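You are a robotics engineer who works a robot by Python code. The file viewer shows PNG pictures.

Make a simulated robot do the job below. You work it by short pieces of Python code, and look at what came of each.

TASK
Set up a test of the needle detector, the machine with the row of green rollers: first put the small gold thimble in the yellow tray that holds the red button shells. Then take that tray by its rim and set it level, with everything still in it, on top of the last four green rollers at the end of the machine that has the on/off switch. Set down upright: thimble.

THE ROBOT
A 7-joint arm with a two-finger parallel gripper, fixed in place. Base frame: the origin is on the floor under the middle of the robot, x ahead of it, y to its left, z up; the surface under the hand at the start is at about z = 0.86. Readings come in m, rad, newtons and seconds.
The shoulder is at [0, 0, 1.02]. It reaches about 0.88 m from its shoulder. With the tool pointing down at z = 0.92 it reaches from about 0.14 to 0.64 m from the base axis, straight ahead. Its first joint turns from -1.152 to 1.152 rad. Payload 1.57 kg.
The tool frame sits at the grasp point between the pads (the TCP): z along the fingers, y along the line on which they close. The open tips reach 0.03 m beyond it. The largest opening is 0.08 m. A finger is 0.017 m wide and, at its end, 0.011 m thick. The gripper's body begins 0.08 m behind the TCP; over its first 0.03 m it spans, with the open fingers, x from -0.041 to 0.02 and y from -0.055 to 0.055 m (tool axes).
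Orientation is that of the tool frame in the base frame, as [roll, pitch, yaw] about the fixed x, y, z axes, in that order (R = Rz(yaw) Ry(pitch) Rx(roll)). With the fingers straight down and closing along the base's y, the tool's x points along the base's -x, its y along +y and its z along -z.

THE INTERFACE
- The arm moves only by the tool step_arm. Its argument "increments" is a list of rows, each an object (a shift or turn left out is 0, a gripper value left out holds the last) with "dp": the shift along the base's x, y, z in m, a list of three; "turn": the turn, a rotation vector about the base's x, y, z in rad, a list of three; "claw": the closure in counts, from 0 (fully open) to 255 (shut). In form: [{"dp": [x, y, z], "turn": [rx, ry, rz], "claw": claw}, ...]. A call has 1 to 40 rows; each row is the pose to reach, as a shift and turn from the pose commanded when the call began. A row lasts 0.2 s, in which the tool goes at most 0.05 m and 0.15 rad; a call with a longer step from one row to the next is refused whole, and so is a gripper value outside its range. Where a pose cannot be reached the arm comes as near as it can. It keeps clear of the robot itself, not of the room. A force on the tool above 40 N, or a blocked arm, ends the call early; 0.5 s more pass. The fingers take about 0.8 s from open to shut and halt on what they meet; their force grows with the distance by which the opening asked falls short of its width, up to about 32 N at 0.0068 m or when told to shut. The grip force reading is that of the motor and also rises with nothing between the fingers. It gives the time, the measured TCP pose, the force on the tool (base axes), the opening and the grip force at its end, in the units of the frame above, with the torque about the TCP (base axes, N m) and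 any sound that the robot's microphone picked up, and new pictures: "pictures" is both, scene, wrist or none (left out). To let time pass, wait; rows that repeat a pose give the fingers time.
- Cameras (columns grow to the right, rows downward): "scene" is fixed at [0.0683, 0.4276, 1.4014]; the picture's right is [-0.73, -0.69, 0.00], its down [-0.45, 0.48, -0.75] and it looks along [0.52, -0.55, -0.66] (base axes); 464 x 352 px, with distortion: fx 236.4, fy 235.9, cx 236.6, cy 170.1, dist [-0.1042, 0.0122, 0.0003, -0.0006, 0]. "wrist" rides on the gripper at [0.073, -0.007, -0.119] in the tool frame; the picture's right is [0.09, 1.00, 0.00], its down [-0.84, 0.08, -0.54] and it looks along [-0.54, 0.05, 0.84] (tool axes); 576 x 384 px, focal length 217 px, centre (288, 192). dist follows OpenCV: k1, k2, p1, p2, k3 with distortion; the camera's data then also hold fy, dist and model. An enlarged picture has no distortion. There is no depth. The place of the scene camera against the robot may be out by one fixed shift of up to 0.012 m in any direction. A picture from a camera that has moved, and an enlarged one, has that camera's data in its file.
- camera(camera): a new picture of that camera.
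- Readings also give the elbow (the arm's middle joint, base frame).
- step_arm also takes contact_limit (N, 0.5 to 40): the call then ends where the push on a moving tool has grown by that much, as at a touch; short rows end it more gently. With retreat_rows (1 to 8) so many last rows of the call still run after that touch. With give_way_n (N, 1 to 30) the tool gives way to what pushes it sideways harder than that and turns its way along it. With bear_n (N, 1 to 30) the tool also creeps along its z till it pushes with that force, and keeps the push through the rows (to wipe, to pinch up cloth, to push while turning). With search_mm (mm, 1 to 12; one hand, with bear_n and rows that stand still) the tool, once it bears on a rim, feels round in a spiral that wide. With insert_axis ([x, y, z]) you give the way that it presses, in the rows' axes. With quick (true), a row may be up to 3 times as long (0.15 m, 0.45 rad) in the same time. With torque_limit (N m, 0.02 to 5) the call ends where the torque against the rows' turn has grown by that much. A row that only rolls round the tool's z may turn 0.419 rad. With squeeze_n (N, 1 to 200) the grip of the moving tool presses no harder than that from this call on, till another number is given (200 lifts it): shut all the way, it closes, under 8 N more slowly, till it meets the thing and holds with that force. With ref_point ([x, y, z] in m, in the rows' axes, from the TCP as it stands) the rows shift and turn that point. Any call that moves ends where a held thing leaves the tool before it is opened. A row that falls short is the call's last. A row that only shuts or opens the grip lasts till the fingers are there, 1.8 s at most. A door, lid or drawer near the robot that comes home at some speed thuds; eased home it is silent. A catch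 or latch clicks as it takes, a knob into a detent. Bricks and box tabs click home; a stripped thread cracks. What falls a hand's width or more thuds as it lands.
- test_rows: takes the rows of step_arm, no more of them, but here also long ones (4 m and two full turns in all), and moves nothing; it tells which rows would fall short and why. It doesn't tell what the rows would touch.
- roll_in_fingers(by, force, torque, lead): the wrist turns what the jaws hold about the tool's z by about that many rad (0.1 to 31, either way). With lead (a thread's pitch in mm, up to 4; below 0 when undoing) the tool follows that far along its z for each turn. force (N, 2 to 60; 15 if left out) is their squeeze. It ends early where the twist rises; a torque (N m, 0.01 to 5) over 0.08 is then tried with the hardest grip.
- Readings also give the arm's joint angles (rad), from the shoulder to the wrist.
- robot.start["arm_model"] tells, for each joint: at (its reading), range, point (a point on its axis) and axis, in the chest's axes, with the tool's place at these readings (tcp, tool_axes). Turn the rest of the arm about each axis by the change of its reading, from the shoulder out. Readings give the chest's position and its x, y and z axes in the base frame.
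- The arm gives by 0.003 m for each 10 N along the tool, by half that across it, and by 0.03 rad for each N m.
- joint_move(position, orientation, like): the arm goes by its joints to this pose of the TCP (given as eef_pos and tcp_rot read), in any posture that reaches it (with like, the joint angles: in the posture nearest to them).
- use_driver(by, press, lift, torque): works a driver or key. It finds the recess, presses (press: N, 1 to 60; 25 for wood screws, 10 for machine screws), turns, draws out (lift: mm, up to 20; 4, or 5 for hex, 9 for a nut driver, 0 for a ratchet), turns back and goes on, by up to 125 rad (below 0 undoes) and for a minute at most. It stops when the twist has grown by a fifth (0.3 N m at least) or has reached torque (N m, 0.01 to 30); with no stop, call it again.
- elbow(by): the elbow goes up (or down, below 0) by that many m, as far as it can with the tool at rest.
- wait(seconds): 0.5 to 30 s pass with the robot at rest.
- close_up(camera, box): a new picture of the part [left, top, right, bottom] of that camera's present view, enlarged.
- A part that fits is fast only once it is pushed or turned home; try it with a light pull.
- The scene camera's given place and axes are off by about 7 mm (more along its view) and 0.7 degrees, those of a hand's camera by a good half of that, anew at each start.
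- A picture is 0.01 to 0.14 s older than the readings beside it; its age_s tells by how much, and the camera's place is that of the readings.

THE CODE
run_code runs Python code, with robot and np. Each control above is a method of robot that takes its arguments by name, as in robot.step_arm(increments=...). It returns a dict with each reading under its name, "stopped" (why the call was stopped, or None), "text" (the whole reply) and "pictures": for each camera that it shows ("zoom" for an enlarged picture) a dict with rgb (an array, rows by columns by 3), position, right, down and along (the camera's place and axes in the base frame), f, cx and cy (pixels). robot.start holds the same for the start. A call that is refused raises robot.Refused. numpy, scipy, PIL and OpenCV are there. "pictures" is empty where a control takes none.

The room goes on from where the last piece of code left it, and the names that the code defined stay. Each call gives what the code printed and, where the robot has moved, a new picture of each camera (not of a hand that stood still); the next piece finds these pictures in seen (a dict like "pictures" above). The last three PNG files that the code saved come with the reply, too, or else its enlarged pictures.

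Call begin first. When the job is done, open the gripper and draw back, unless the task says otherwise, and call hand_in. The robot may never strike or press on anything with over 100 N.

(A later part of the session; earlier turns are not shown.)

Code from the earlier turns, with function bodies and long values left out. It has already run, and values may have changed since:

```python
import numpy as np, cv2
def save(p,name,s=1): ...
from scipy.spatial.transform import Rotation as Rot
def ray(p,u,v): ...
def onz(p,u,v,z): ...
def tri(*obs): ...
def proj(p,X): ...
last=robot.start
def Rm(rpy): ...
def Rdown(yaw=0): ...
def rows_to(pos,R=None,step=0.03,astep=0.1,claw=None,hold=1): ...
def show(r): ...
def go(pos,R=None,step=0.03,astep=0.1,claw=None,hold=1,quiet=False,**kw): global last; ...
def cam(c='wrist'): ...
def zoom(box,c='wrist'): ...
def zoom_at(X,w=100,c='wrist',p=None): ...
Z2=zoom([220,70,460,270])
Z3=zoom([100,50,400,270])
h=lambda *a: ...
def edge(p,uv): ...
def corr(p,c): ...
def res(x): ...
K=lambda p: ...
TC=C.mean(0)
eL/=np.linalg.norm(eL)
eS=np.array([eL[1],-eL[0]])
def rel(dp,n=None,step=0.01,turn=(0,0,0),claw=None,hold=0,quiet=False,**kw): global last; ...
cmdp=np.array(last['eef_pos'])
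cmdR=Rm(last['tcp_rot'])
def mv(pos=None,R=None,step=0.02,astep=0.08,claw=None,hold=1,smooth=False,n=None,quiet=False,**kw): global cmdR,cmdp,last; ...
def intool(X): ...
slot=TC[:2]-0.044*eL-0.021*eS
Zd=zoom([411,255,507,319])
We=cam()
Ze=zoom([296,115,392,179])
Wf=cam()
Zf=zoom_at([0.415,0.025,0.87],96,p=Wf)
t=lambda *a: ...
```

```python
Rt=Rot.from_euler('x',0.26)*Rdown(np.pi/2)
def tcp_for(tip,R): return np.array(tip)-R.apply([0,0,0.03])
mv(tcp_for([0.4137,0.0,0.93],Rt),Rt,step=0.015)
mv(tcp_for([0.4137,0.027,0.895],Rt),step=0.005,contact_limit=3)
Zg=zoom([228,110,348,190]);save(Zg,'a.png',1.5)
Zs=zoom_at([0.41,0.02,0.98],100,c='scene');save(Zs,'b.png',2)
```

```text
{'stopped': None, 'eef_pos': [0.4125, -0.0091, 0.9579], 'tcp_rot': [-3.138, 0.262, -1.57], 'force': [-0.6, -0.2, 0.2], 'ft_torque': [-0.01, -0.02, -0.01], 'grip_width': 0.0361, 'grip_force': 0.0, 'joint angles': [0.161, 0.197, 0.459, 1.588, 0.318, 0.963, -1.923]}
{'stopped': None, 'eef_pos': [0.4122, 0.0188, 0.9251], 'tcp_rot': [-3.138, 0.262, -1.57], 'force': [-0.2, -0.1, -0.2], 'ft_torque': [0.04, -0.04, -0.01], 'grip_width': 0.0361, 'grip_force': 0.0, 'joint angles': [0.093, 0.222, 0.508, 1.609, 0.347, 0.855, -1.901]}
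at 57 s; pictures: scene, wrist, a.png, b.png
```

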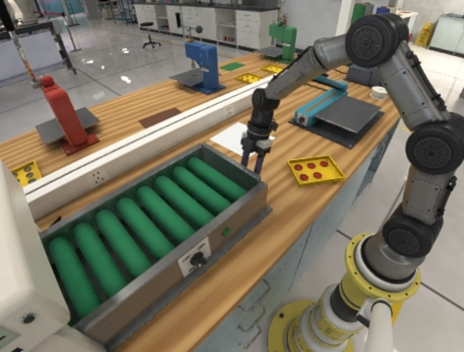

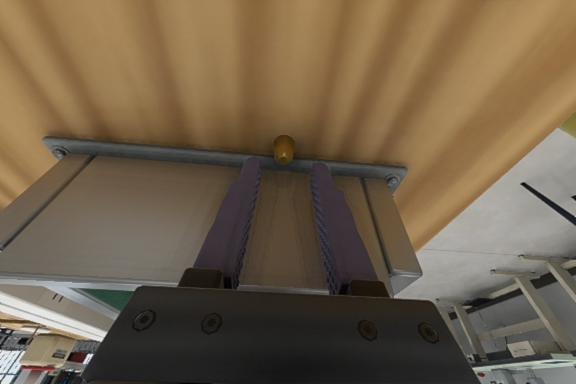

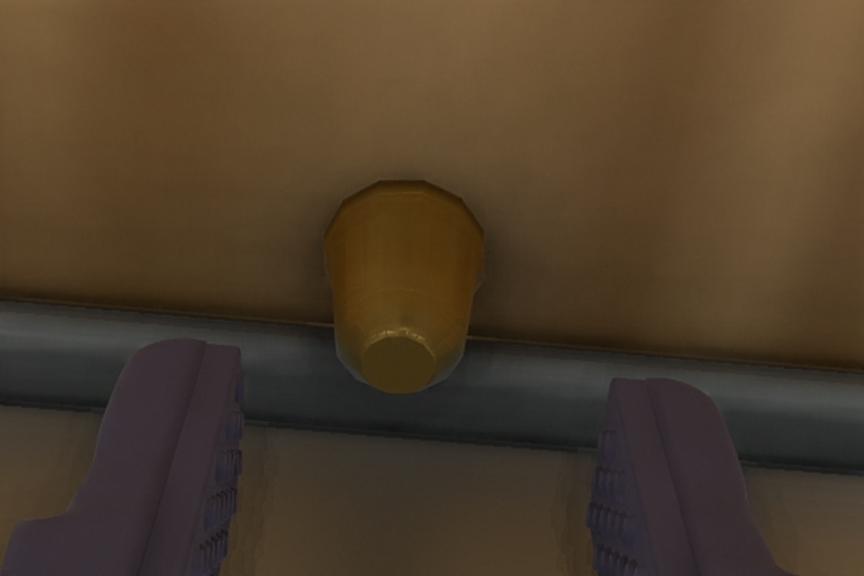

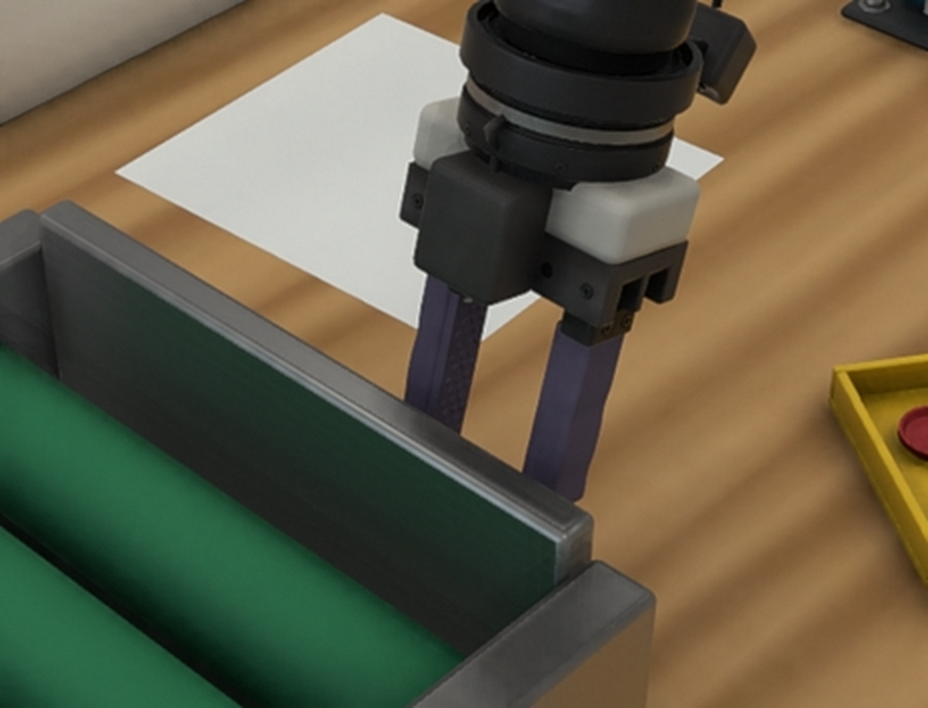

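```python
print(onz(K(Zg),*t(404,252),0.861),onz(K(Zg),*t(398,363),0.885),'plate',onz(K(Zg),*t(500,340),0.86))
print('cmd-meas',cmdp-np.array(last['eef_pos']))
mv(tcp_for([0.4152,0.0275,0.868],Rt),step=0.004,contact_limit=2.5,hold=2)
print('tip',np.array(last['eef_pos'])+Rm(last['tcp_rot']).apply([0,0,0.03]))
Zh=zoom([228,120,348,200]);save(Zh,'a.png',1.5)
```

```text
[0.4143 0.0264 0.861 ] [0.4143 0.0234 0.885 ] plate [0.401  0.0394 0.86  ]
cmd-meas [ 0.0015  0.0005 -0.0011]
{'stopped': None, 'eef_pos': [0.4156, 0.0188, 0.8959], 'tcp_rot': [-3.136, 0.262, -1.57], 'force': [-0.2, -0.6, 0.0], 'ft_torque': [-0.02, -0.02, -0.02], 'grip_width': 0.0361, 'grip_force': 0.0, 'joint angles': [0.093, 0.26, 0.545, 1.604, 0.37, 0.792, -1.934]}
tip [0.4158 0.0266 0.8669]
at 59 s; pictures: scene, wrist, a.png
```

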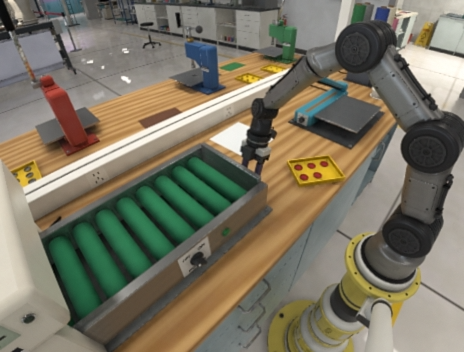

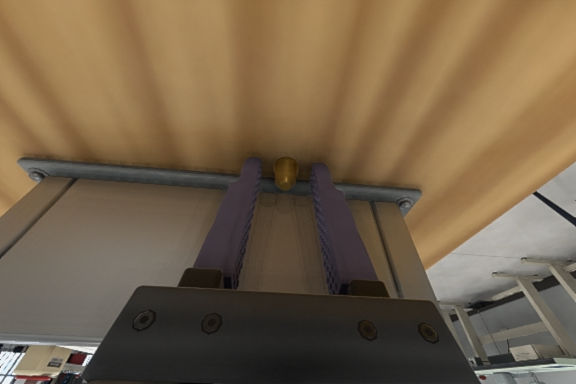

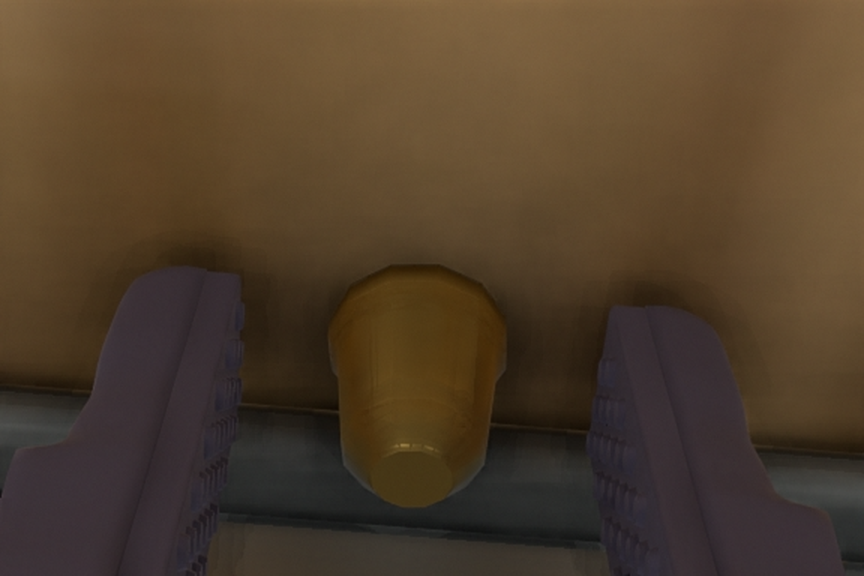

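```python
print(intool(onz(K(Zh),*t(418,340),0.861)),onz(K(Zh),*t(418,340),0.861))
mv(cmdp+[0,0,-0.008],n=12,contact_limit=2,hold=0)
print('tip',np.array(last['eef_pos'])+Rm(last['tcp_rot']).apply([0,0,0.03]))
mv(cmdp+[0,0,0.0007],hold=2)
mv(claw=255,hold=8,squeeze_n=5)
Zi=zoom([228,120,348,200]);save(Zi,'a.png',1.5)
zp=cmdp[2]
mv(cmdp+[0,0,0.004],n=4,hold=2)
Zj=zoom([228,120,348,200]);save(Zj,'b.png',1.5)
```

```text
[0.0009 0.0015 0.0359] [0.4143 0.0272 0.861 ]
{'stopped': "stopped in row 12: the force on the tool changed by as much as was asked; the commanded pose now lies on the row's line, as far along as the tool got", 'eef_pos': [0.414, 0.0197, 0.8907], 'tcp_rot': [-3.138, 0.262, -1.57], 'force': [0.5, -0.4, 0.5], 'ft_torque': [0.01, -0.02, 0.02], 'grip_width': 0.0361, 'grip_force': 0.7, 'joint angles': [0.091, 0.265, 0.552, 1.604, 0.375, 0.78, -1.939]}
tip [0.4141 0.0275 0.8617]
{'stopped': None, 'eef_pos': [0.4148, 0.0194, 0.8926], 'tcp_rot': [-3.136, 0.262, -1.57], 'force': [0.8, 0.5, -0.5], 'ft_torque': [0.03, -0.02, 0.01], 'grip_width': 0.0361, 'grip_force': 0.1, 'joint angles': [0.093, 0.264, 0.552, 1.604, 0.375, 0.78, -1.939]}
{'stopped': None, 'eef_pos': [0.4148, 0.0194, 0.8926], 'tcp_rot': [-3.136, 0.262, -1.57], 'force': [-0.1, 0.5, 0.3], 'ft_torque': [0.01, 0.0, 0.0], 'grip_width': 0.0177, 'grip_force': 5.4, 'joint angles': [0.091, 0.264, 0.552, 1.604, 0.375, 0.78, -1.939]}
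{'stopped': None, 'eef_pos': [0.4143, 0.0184, 0.8955], 'tcp_rot': [-3.136, 0.262, -1.57], 'force': [0.4, 1.2, 0.4], 'ft_torque': [0.0, -0.02, -0.02], 'grip_width': 0.0177, 'grip_force': 5.4, 'joint angles': [0.091, 0.258, 0.546, 1.604, 0.372, 0.791, -1.934]}
at 68 s; pictures: scene, wrist, a.png, b.png
```

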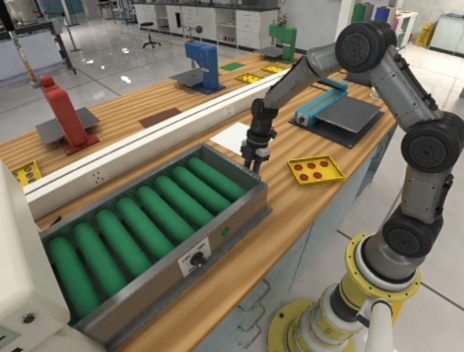

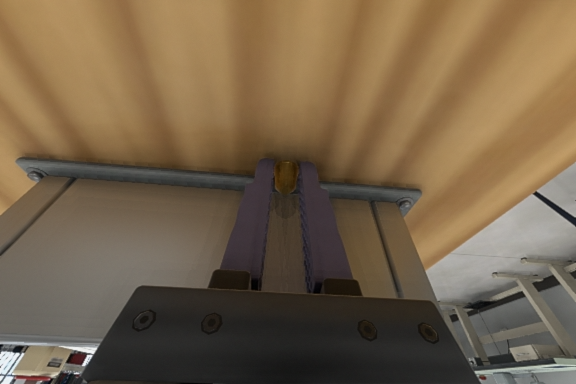

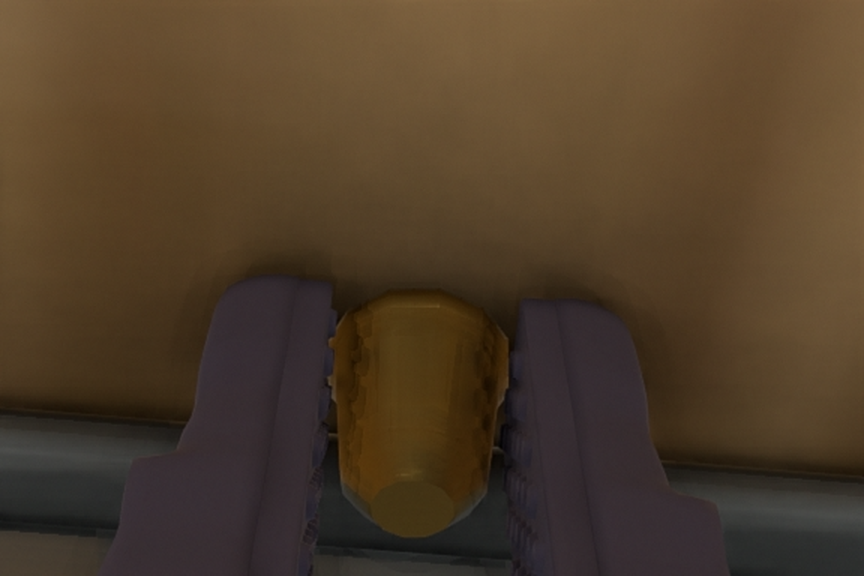

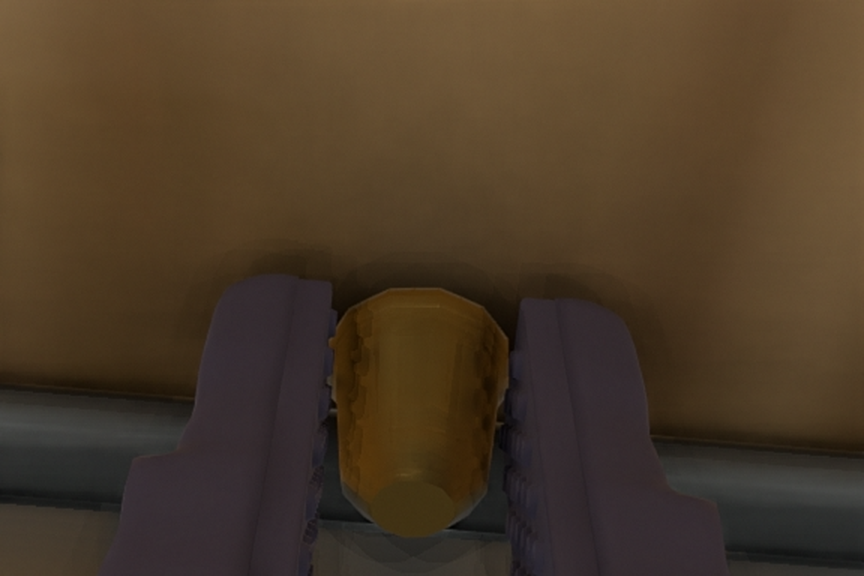

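```python
mv([cmdp[0],-0.04,cmdp[2]+0.001],n=14,smooth=True,hold=1)
Zk=zoom([228,120,348,200]);save(Zk,'a.png',1.5)
for i in range(3):
    last=robot.wait(seconds=2);print(last['grip_width'],last['grip_force'],last['stopped'])
Zl=zoom([228,120,348,200]);save(Zl,'b.png',1.5)
```

```text
{'stopped': None, 'eef_pos': [0.4138, -0.0412, 0.8959], 'tcp_rot': [-3.136, 0.262, -1.57], 'force': [0.2, 0.2, 0.2], 'ft_torque': [-0.02, 0.01, -0.03], 'grip_width': 0.0177, 'grip_force': 4.8, 'joint angles': [0.23, 0.279, 0.539, 1.573, 0.346, 0.841, -2.046]}
0.0177 5.4 None
0.0177 4.8 None
0.0177 5.8 None
at 77 s; pictures: scene, wrist, a.png, b.png
```

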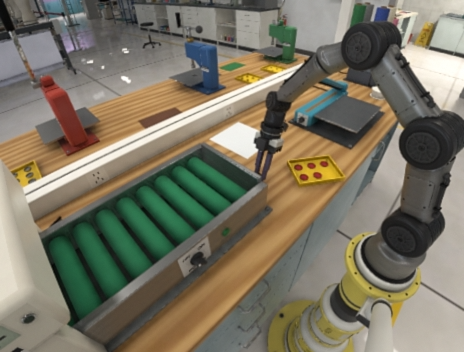

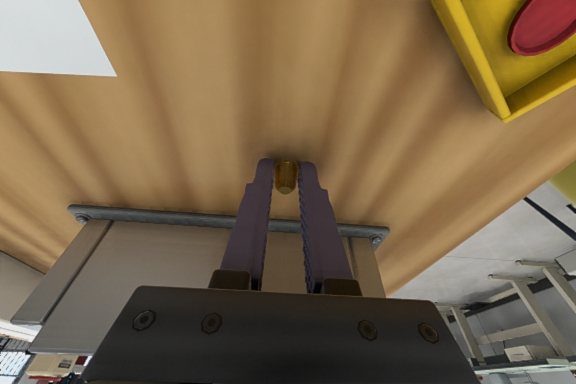

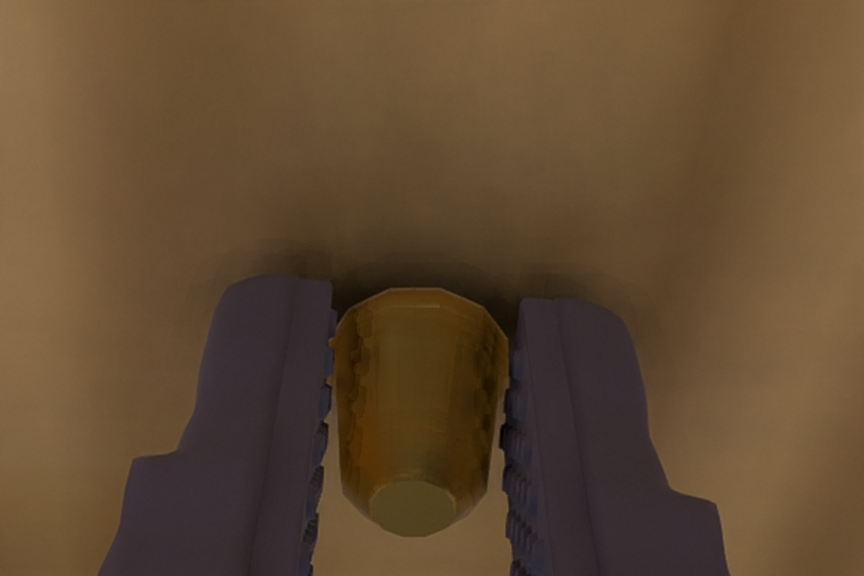

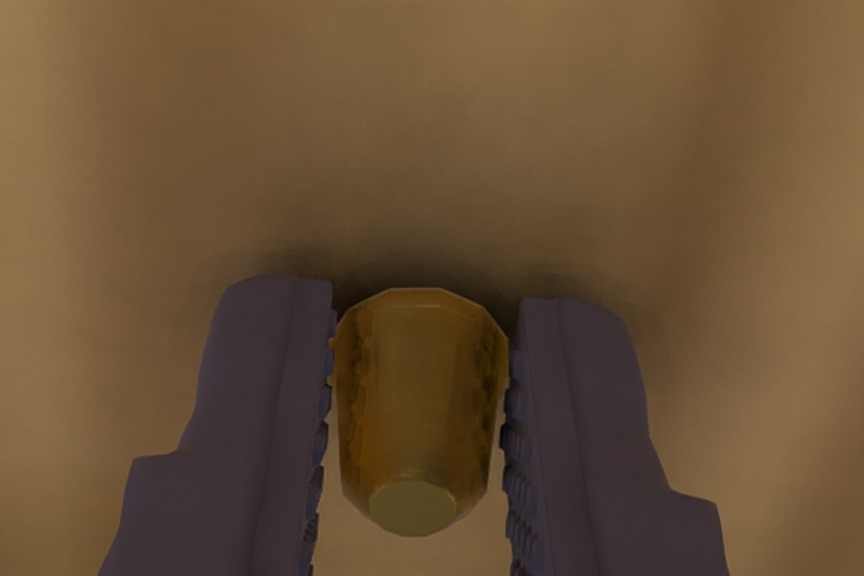

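```python
tgt=np.array([slot[0]+0.0005,slot[1]-0.0075,zp+0.03])
print(robot.test_rows(increments=[{'dp':(np.array([*tgt[:2],z])-cmdp).tolist()} for z in (zp+0.03,zp)])['text'])
def ok(): return last['stopped'] is None and last['grip_width']>0.016
mv([cmdp[0],cmdp[1],zp+0.03],n=10,smooth=True)
if ok():
    mid=(cmdp+tgt)/2
    mv(mid,n=18,smooth=True)
if ok(): mv(tgt,n=18,smooth=True)
Zm=zoom([168,70,408,230]);save(Zm,'a.png',2)
```

```text
every row is in reach
{'stopped': None, 'eef_pos': [0.4143, -0.0412, 0.9215], 'tcp_rot': [-3.136, 0.262, -1.57], 'force': [0.2, 0.3, -0.1], 'ft_torque': [0.01, 0.01, -0.01], 'grip_width': 0.0176, 'grip_force': 5.7, 'joint angles': [0.23, 0.251, 0.508, 1.567, 0.328, 0.901, -2.018]}
{'stopped': None, 'eef_pos': [0.3353, -0.1289, 0.9234], 'tcp_rot': [-3.136, 0.262, -1.57], 'force': [-0.4, 1.0, -0.8], 'ft_torque': [0.04, -0.01, 0.0], 'grip_width': 0.0176, 'grip_force': 4.9, 'joint angles': [0.511, 0.129, 0.56, 1.698, 0.293, 0.902, -2.283]}
{'stopped': None, 'eef_pos': [0.2553, -0.2194, 0.9241], 'tcp_rot': [-3.136, 0.262, -1.57], 'force': [0.0, 0.9, 0.4], 'ft_torque': [0.0, 0.02, 0.03], 'grip_width': 0.0176, 'grip_force': 5.2, 'joint angles': [0.826, 0.106, 0.571, 1.717, 0.22, 0.949, -2.545]}
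at 87 s; pictures: scene, wrist, a.png
```

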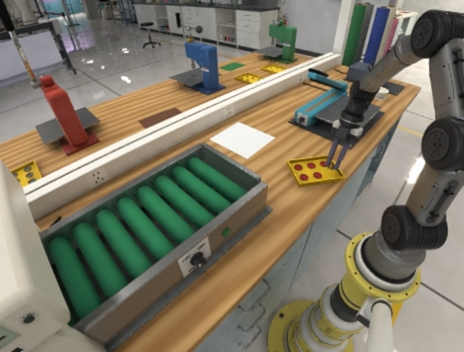

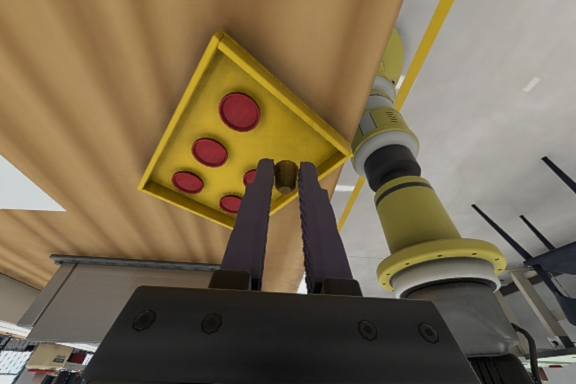

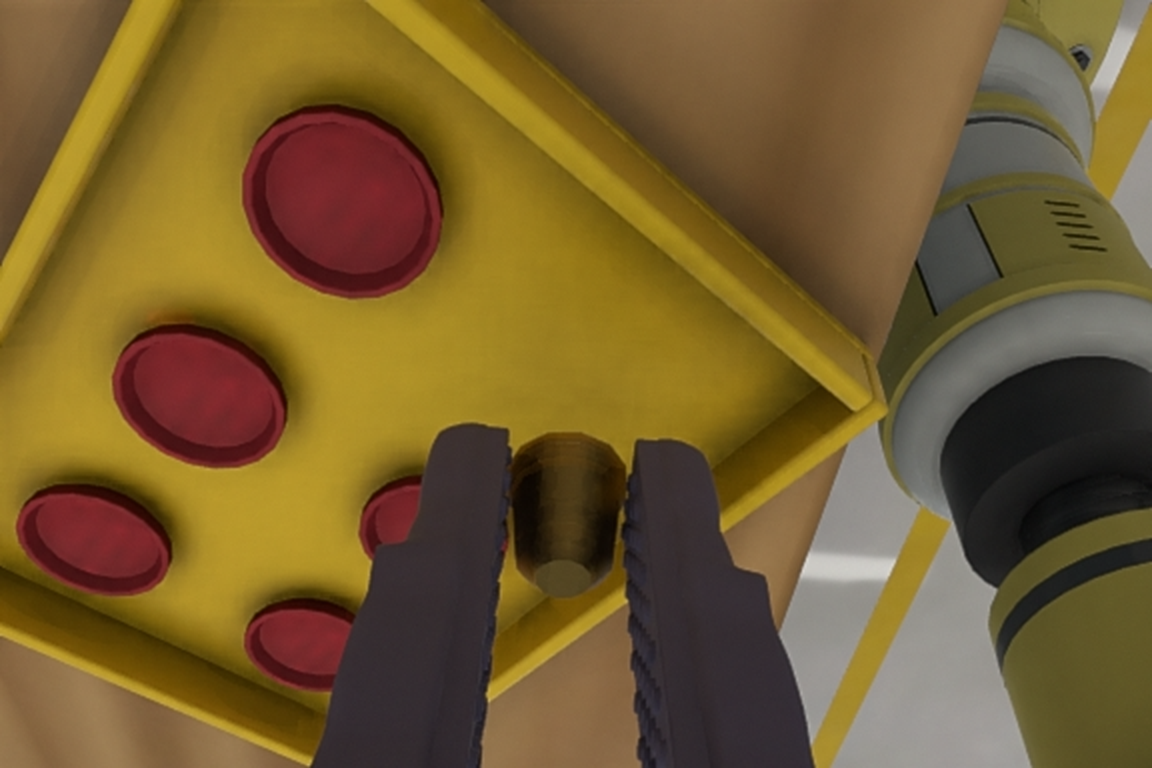

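```python
mv([cmdp[0],cmdp[1],zp+0.011],n=8,contact_limit=2.5)
Zn=zoom([198,100,378,220]);save(Zn,'a.png',1.5)
if ok():
    mv([cmdp[0],cmdp[1],zp+0.001],n=25,contact_limit=1.8,hold=1)
Zo=zoom([198,100,378,220]);save(Zo,'b.png',1.5)
```

```text
{'stopped': None, 'eef_pos': [0.2553, -0.2198, 0.9041], 'tcp_rot': [-3.136, 0.262, -1.57], 'force': [0.1, -0.4, 0.4], 'ft_torque': [0.02, 0.03, 0.03], 'grip_width': 0.0176, 'grip_force': 5.6, 'joint angles': [0.827, 0.131, 0.599, 1.719, 0.229, 0.899, -2.56]}
{'stopped': "stopped in row 20: the force on the tool changed by as much as was asked; the commanded pose now lies on the row's line, as far along as the tool got", 'eef_pos': [0.2549, -0.2203, 0.8966], 'tcp_rot': [-3.136, 0.262, -1.57], 'force': [0.6, 0.8, 0.4], 'ft_torque': [-0.01, 0.02, 0.0], 'grip_width': 0.0176, 'grip_force': 5.3, 'joint angles': [0.827, 0.14, 0.609, 1.719, 0.232, 0.88, -2.566]}
at 93 s; pictures: scene, wrist, a.png, b.png
```

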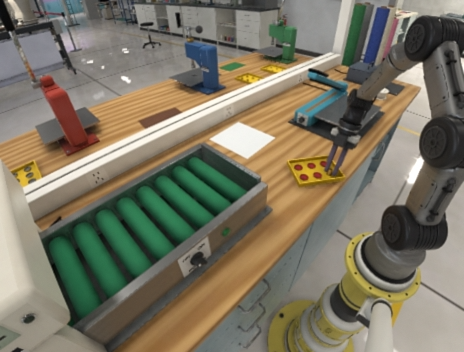

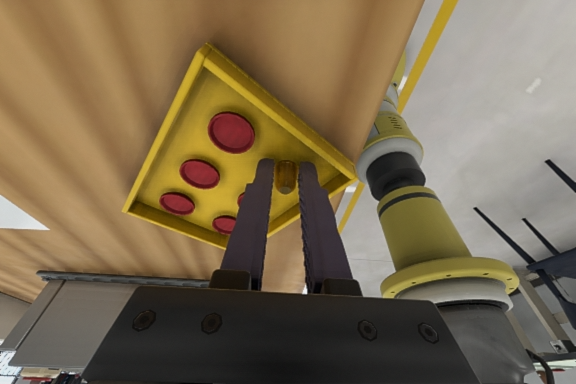

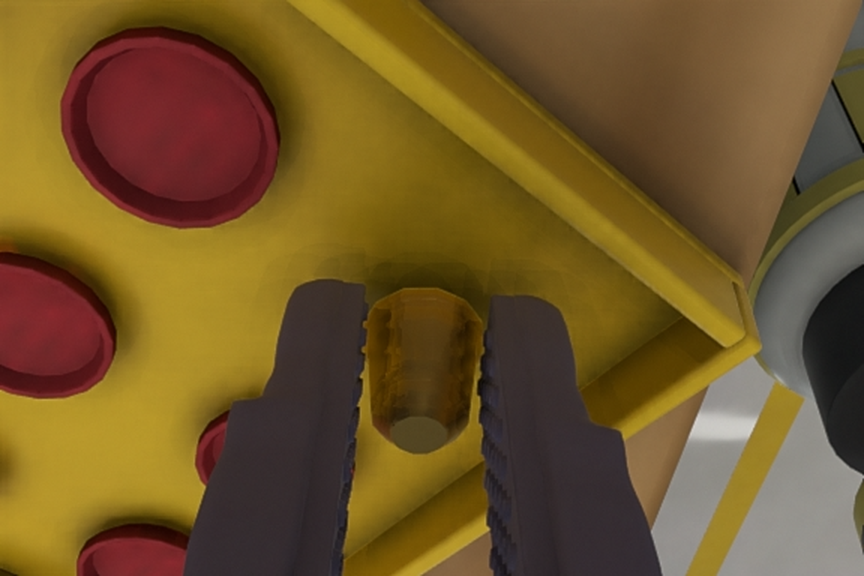

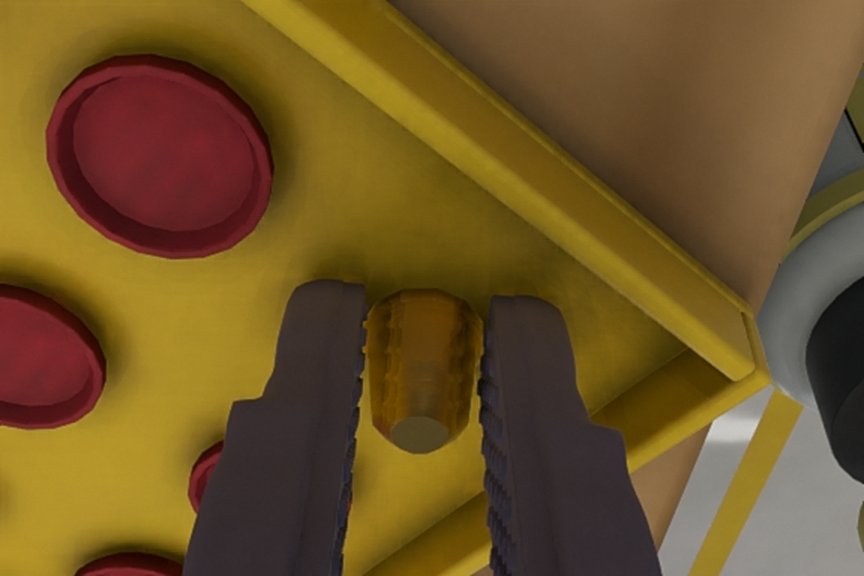

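```python
mv(claw=168,hold=4)
Zp=zoom([198,100,378,220]);save(Zp,'a.png',1.5)
mv(cmdp+[0,0,0.04],n=10,smooth=True)
mv(cmdp+[0,0,0.03],n=4,smooth=True)
Zq=zoom([168,40,408,200]);save(Zq,'b.png',2)
```

```text
{'stopped': None, 'eef_pos': [0.2549, -0.2203, 0.8966], 'tcp_rot': [-3.136, 0.262, -1.57], 'force': [-0.5, 0.8, -0.1], 'ft_torque': [0.01, 0.0, 0.02], 'grip_width': 0.0275, 'grip_force': 0.0, 'joint angles': [0.827, 0.14, 0.609, 1.719, 0.232, 0.88, -2.566]}
{'stopped': None, 'eef_pos': [0.2549, -0.2204, 0.9368], 'tcp_rot': [-3.136, 0.262, -1.57], 'force': [0.6, -0.2, -0.1], 'ft_torque': [-0.02, -0.02, -0.01], 'grip_width': 0.0275, 'grip_force': 0.1, 'joint angles': [0.827, 0.093, 0.552, 1.71, 0.213, 0.991, -2.534]}
{'stopped': None, 'eef_pos': [0.2551, -0.2218, 0.9662], 'tcp_rot': [-3.136, 0.262, -1.57], 'force': [0.1, 0.1, 0.2], 'ft_torque': [-0.03, 0.0, 0.0], 'grip_width': 0.0275, 'grip_force': 0.0, 'joint angles': [0.829, 0.065, 0.508, 1.696, 0.202, 1.075, -2.515]}
at 98 s; pictures: scene, wrist, a.png, b.png
```

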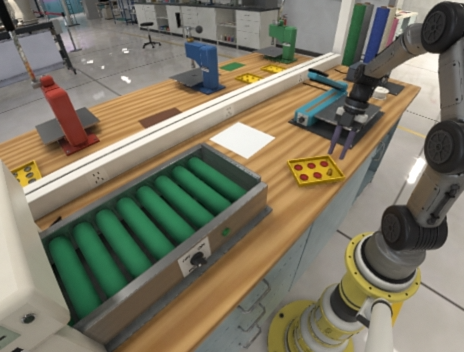

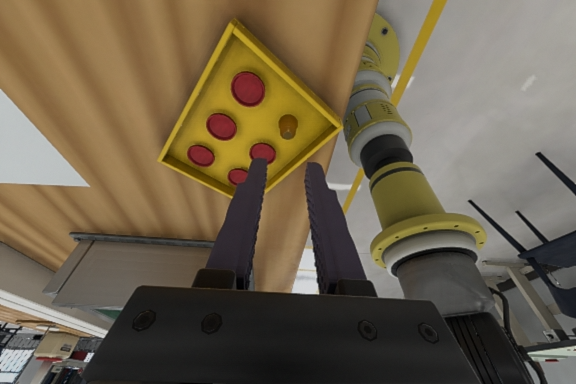

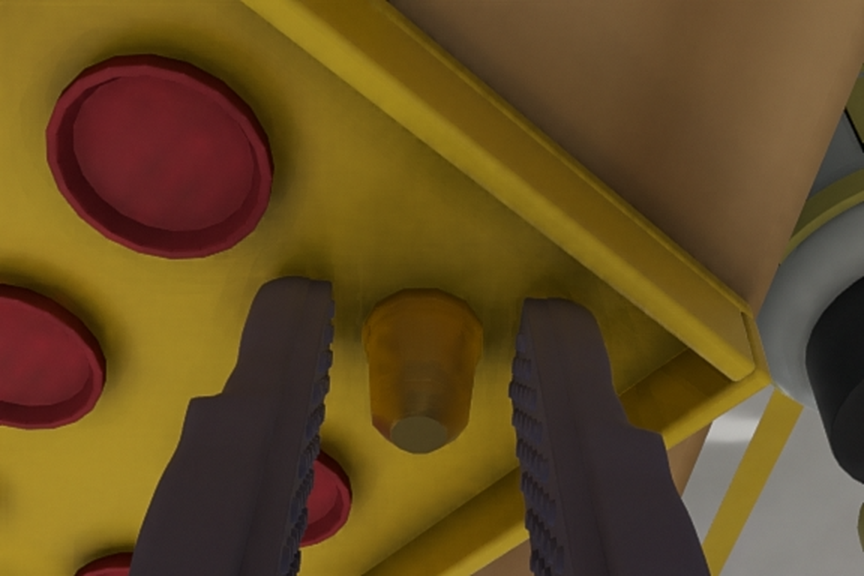

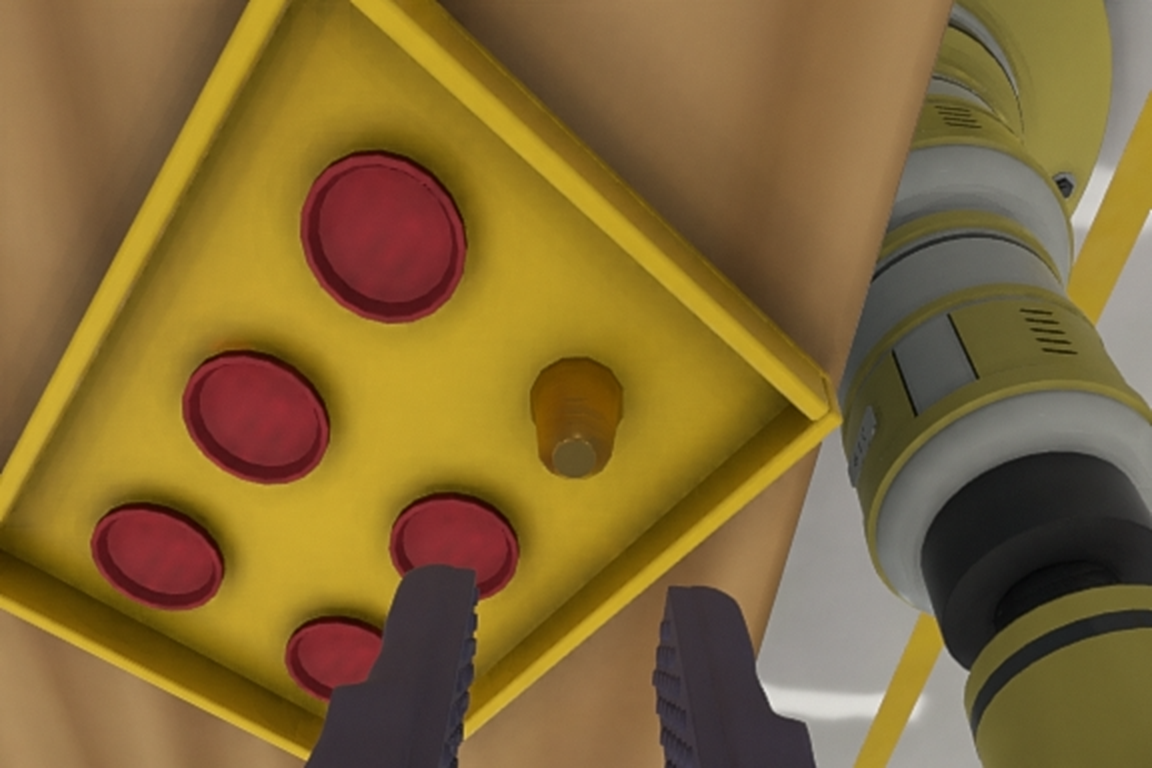

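```python
yawT=np.arctan2(eL[1],eL[0])
G=TC[:2]-0.058*eS;print(G)
mv([*G,0.965],Rdown(yawT),step=0.015,claw=220)
mv([*G,0.922],step=0.006,hold=2,contact_limit=3)
Wr=cam();Zr=zoom([198,80,378,200]);save(Zr,'a.png',2);save(Wr,'b.png',2)
```

```text
[ 0.2509 -0.1544]
{'stopped': None, 'eef_pos': [0.2488, -0.1562, 0.9653], 'tcp_rot': [-3.135, 0.002, -2.191], 'force': [-0.5, -0.2, -0.4], 'ft_torque': [0.04, 0.0, 0.03], 'grip_width': 0.0114, 'grip_force': 0.2, 'joint angles': [0.559, -0.183, 0.557, 1.95, 0.002, 0.812, -1.511]}
{'stopped': None, 'eef_pos': [0.2511, -0.1549, 0.9223], 'tcp_rot': [-3.136, 0.004, -2.189], 'force': [0.9, 0.0, 0.9], 'ft_torque': [0.0, 0.0, 0.0], 'grip_width': 0.0114, 'grip_force': 0.0, 'joint angles': [0.559, -0.133, 0.635, 1.967, 0.005, 0.668, -1.515]}
at 103 s; pictures: scene, wrist, a.png, b.png
```

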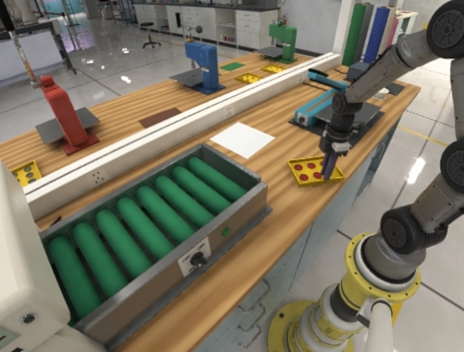

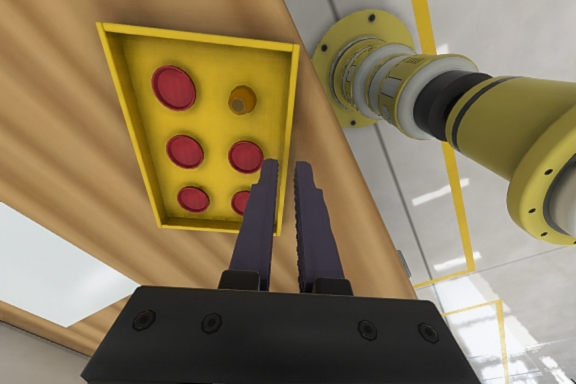

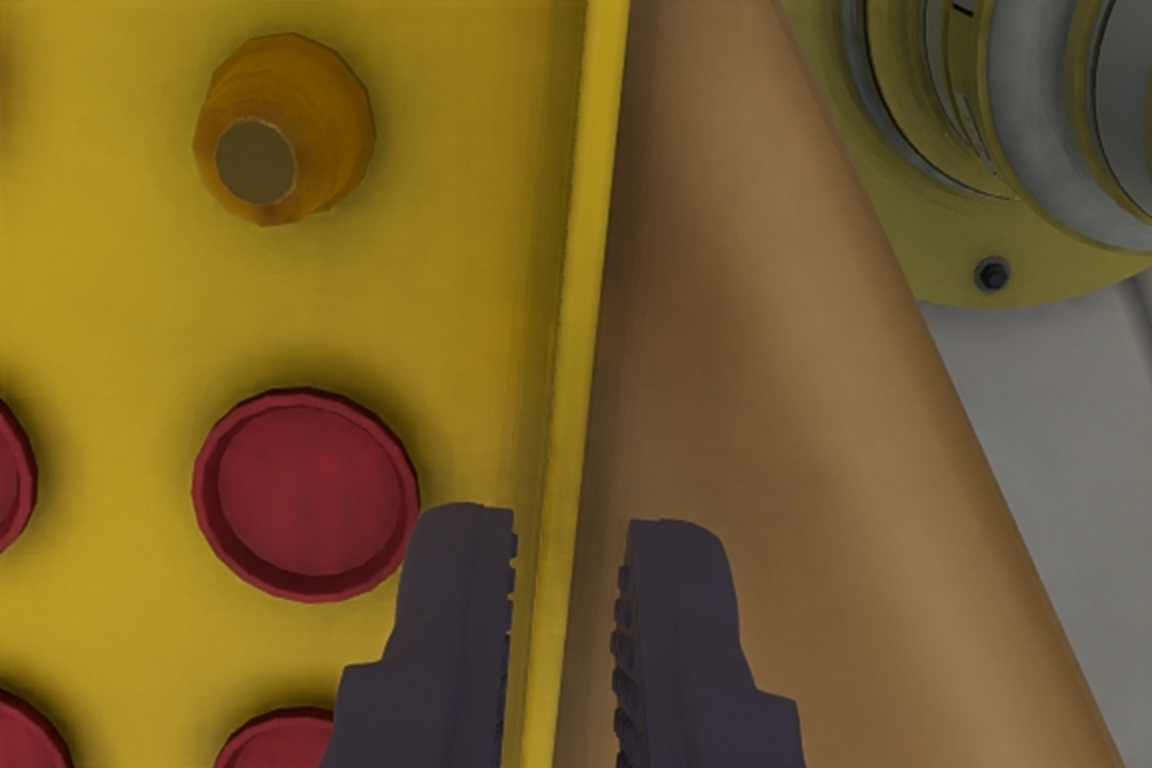

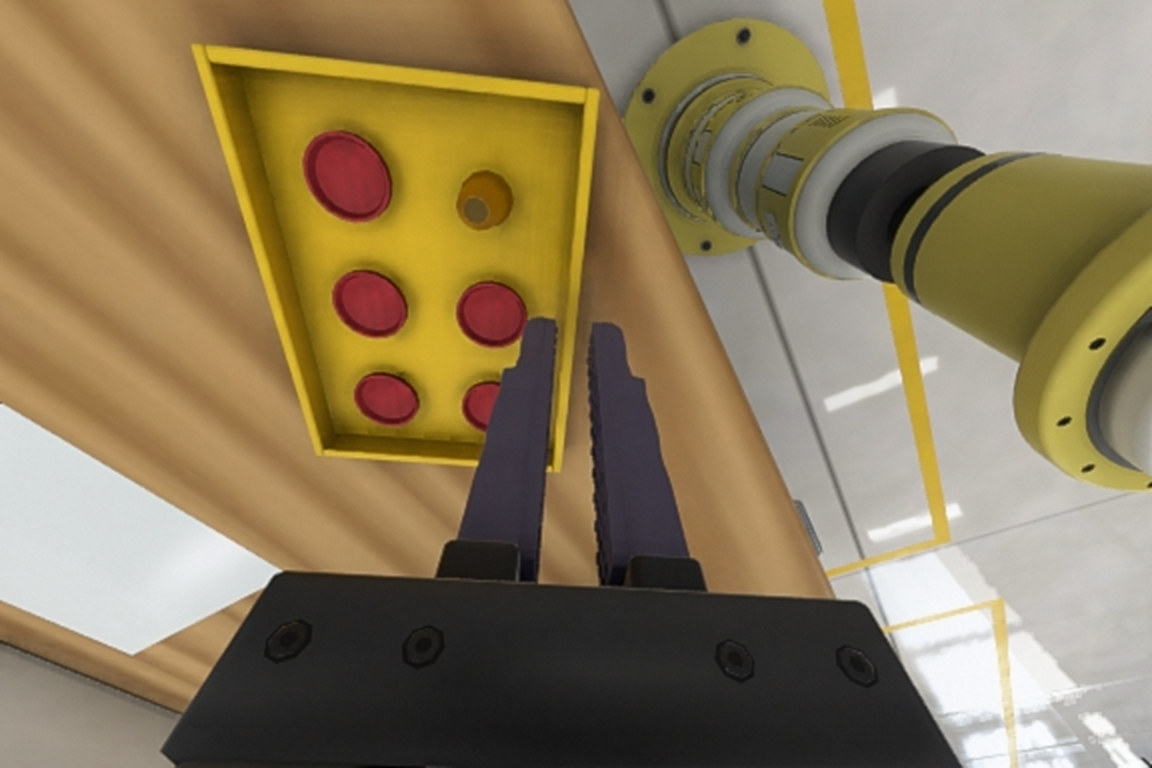

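```python
for n,uv,z in [('rim a',(608,10),.88),('rim b',(562,520),.88),('rim c',(540,760),.88),('rim in',(543,520),.88),('rim out',(578,520),.88),('shell edge',(419,495),.871),('fingerL',(514,510),None),('fingerR',(630,520),None),('fingerL out',(410,540),None)]:
    z=z or last['eef_pos'][2]-0.03
    print(n,intool(onz(K(Zr),*h(*uv),z)))
for uv in [(192,44),(599,89),(560,471),(317,454)]:print(intool(onz(K(Wr),*h(*uv),.88)))
```

```text
rim a [ 0.0615 -0.0002  0.0421]
rim b [0.0043 0.0001 0.0423]
rim c [-0.0326  0.0003  0.0424]
rim in [ 0.0041 -0.0022  0.0423]
rim out [0.0045 0.0021 0.0423]
shell edge [ 0.0018 -0.0184  0.0514]
fingerL [ 0.0108 -0.0059  0.03  ]
fingerR [0.0108 0.0075 0.0299]
fingerL out [ 0.0059 -0.0176  0.0301]
[ 0.0815 -0.1163  0.0426]
[0.0818 0.0016 0.042 ]
[-0.0781  0.0015  0.0426]
[-0.0781 -0.118   0.0433]
at 103 s; pictures: none, as the robot has not moved
```

```python
mv(claw=228,hold=5)
mv([*cmdp[:2],0.904],step=0.003,hold=1,contact_limit=2.5)
Zs1=zoom([228,120,348,200]);save(Zs1,'a.png',1.5)
```

```text
{'stopped': None, 'eef_pos': [0.2511, -0.1549, 0.9224], 'tcp_rot': [-3.136, 0.004, -2.189], 'force': [0.6, 0.3, -0.8], 'ft_torque': [0.02, -0.01, 0.0], 'grip_width': 0.0095, 'grip_force': 0.1, 'joint angles': [0.559, -0.134, 0.635, 1.967, 0.005, 0.668, -1.515]}
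{'stopped': None, 'eef_pos': [0.2498, -0.156, 0.9033], 'tcp_rot': [-3.136, 0.004, -2.189], 'force': [0.0, 0.3, -0.3], 'ft_torque': [0.0, 0.03, -0.01], 'grip_width': 0.0095, 'grip_force': 0.0, 'joint angles': [0.559, -0.11, 0.667, 1.967, 0.007, 0.613, -1.515]}
at 106 s; pictures: scene, wrist, a.png
```

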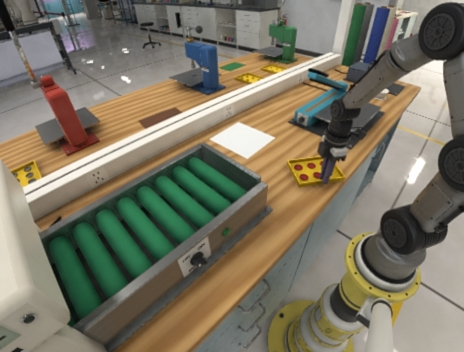

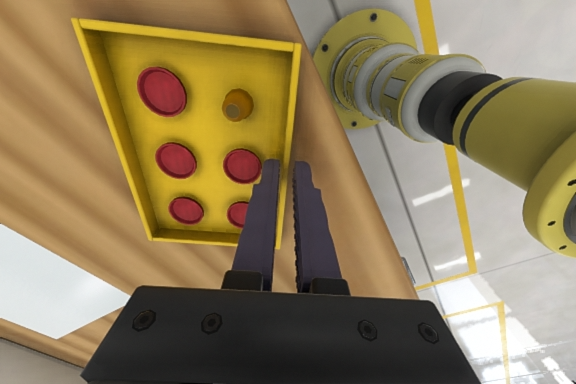

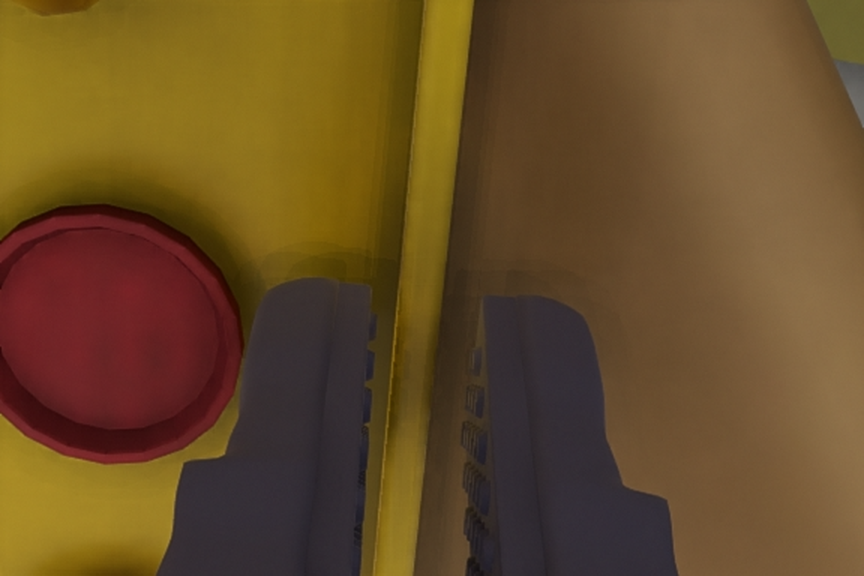

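```python
mv(cmdp+[0.0003,0.0004,-0.008],n=8,hold=1,contact_limit=2.5)
print(robot.wait(seconds=1)['force'])
mv(claw=255,hold=6,squeeze_n=200)
Wg=cam();Zt=zoom([60,0,360,260]);save(Zt,'a.png',2)
zg=cmdp[2];pg=np.array(last['eef_pos']);Rg=Rm(last['tcp_rot'])
mv(cmdp+[0,0,0.012],n=10,smooth=True,hold=2)
last=robot.wait(seconds=1.5);show(last)
Wl=cam();Zu=zoom([60,0,360,260]);save(Zu,'b.png',2)
```

```text
{'stopped': None, 'eef_pos': [0.2506, -0.1551, 0.8963], 'tcp_rot': [-3.136, 0.004, -2.189], 'force': [-0.1, 0.1, 0.6], 'ft_torque': [-0.02, -0.01, 0.01], 'grip_width': 0.0095, 'grip_force': 0.1, 'joint angles': [0.559, -0.098, 0.681, 1.967, 0.007, 0.586, -1.515]}
[-0.3, 0.5, 0.0]
{'stopped': None, 'eef_pos': [0.2506, -0.1551, 0.8965], 'tcp_rot': [-3.138, 0.004, -2.189], 'force': [-0.7, 0.6, 2.0], 'ft_torque': [-0.19, 0.17, -0.06], 'grip_width': 0.0033, 'grip_force': 31.7, 'joint angles': [0.559, -0.098, 0.681, 1.965, 0.007, 0.588, -1.515]}
{'stopped': None, 'eef_pos': [0.2502, -0.155, 0.9081], 'tcp_rot': [-3.138, 0.004, -2.189], 'force': [0.0, 0.0, -1.4], 'ft_torque': [0.06, 0.06, 0.0], 'grip_width': 0.0033, 'grip_force': 32.2, 'joint angles': [0.559, -0.115, 0.66, 1.969, 0.007, 0.627, -1.515]}
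{'stopped': None, 'eef_pos': [0.2502, -0.1551, 0.908], 'tcp_rot': [-3.138, 0.004, -2.189], 'force': [-0.3, 0.0, -1.2], 'ft_torque': [0.05, 0.04, -0.01], 'grip_width': 0.0033, 'grip_force': 31.7, 'joint angles': [0.559, -0.115, 0.66, 1.969, 0.007, 0.627, -1.515]}
at 115 s; pictures: scene, wrist, a.png, b.png
```

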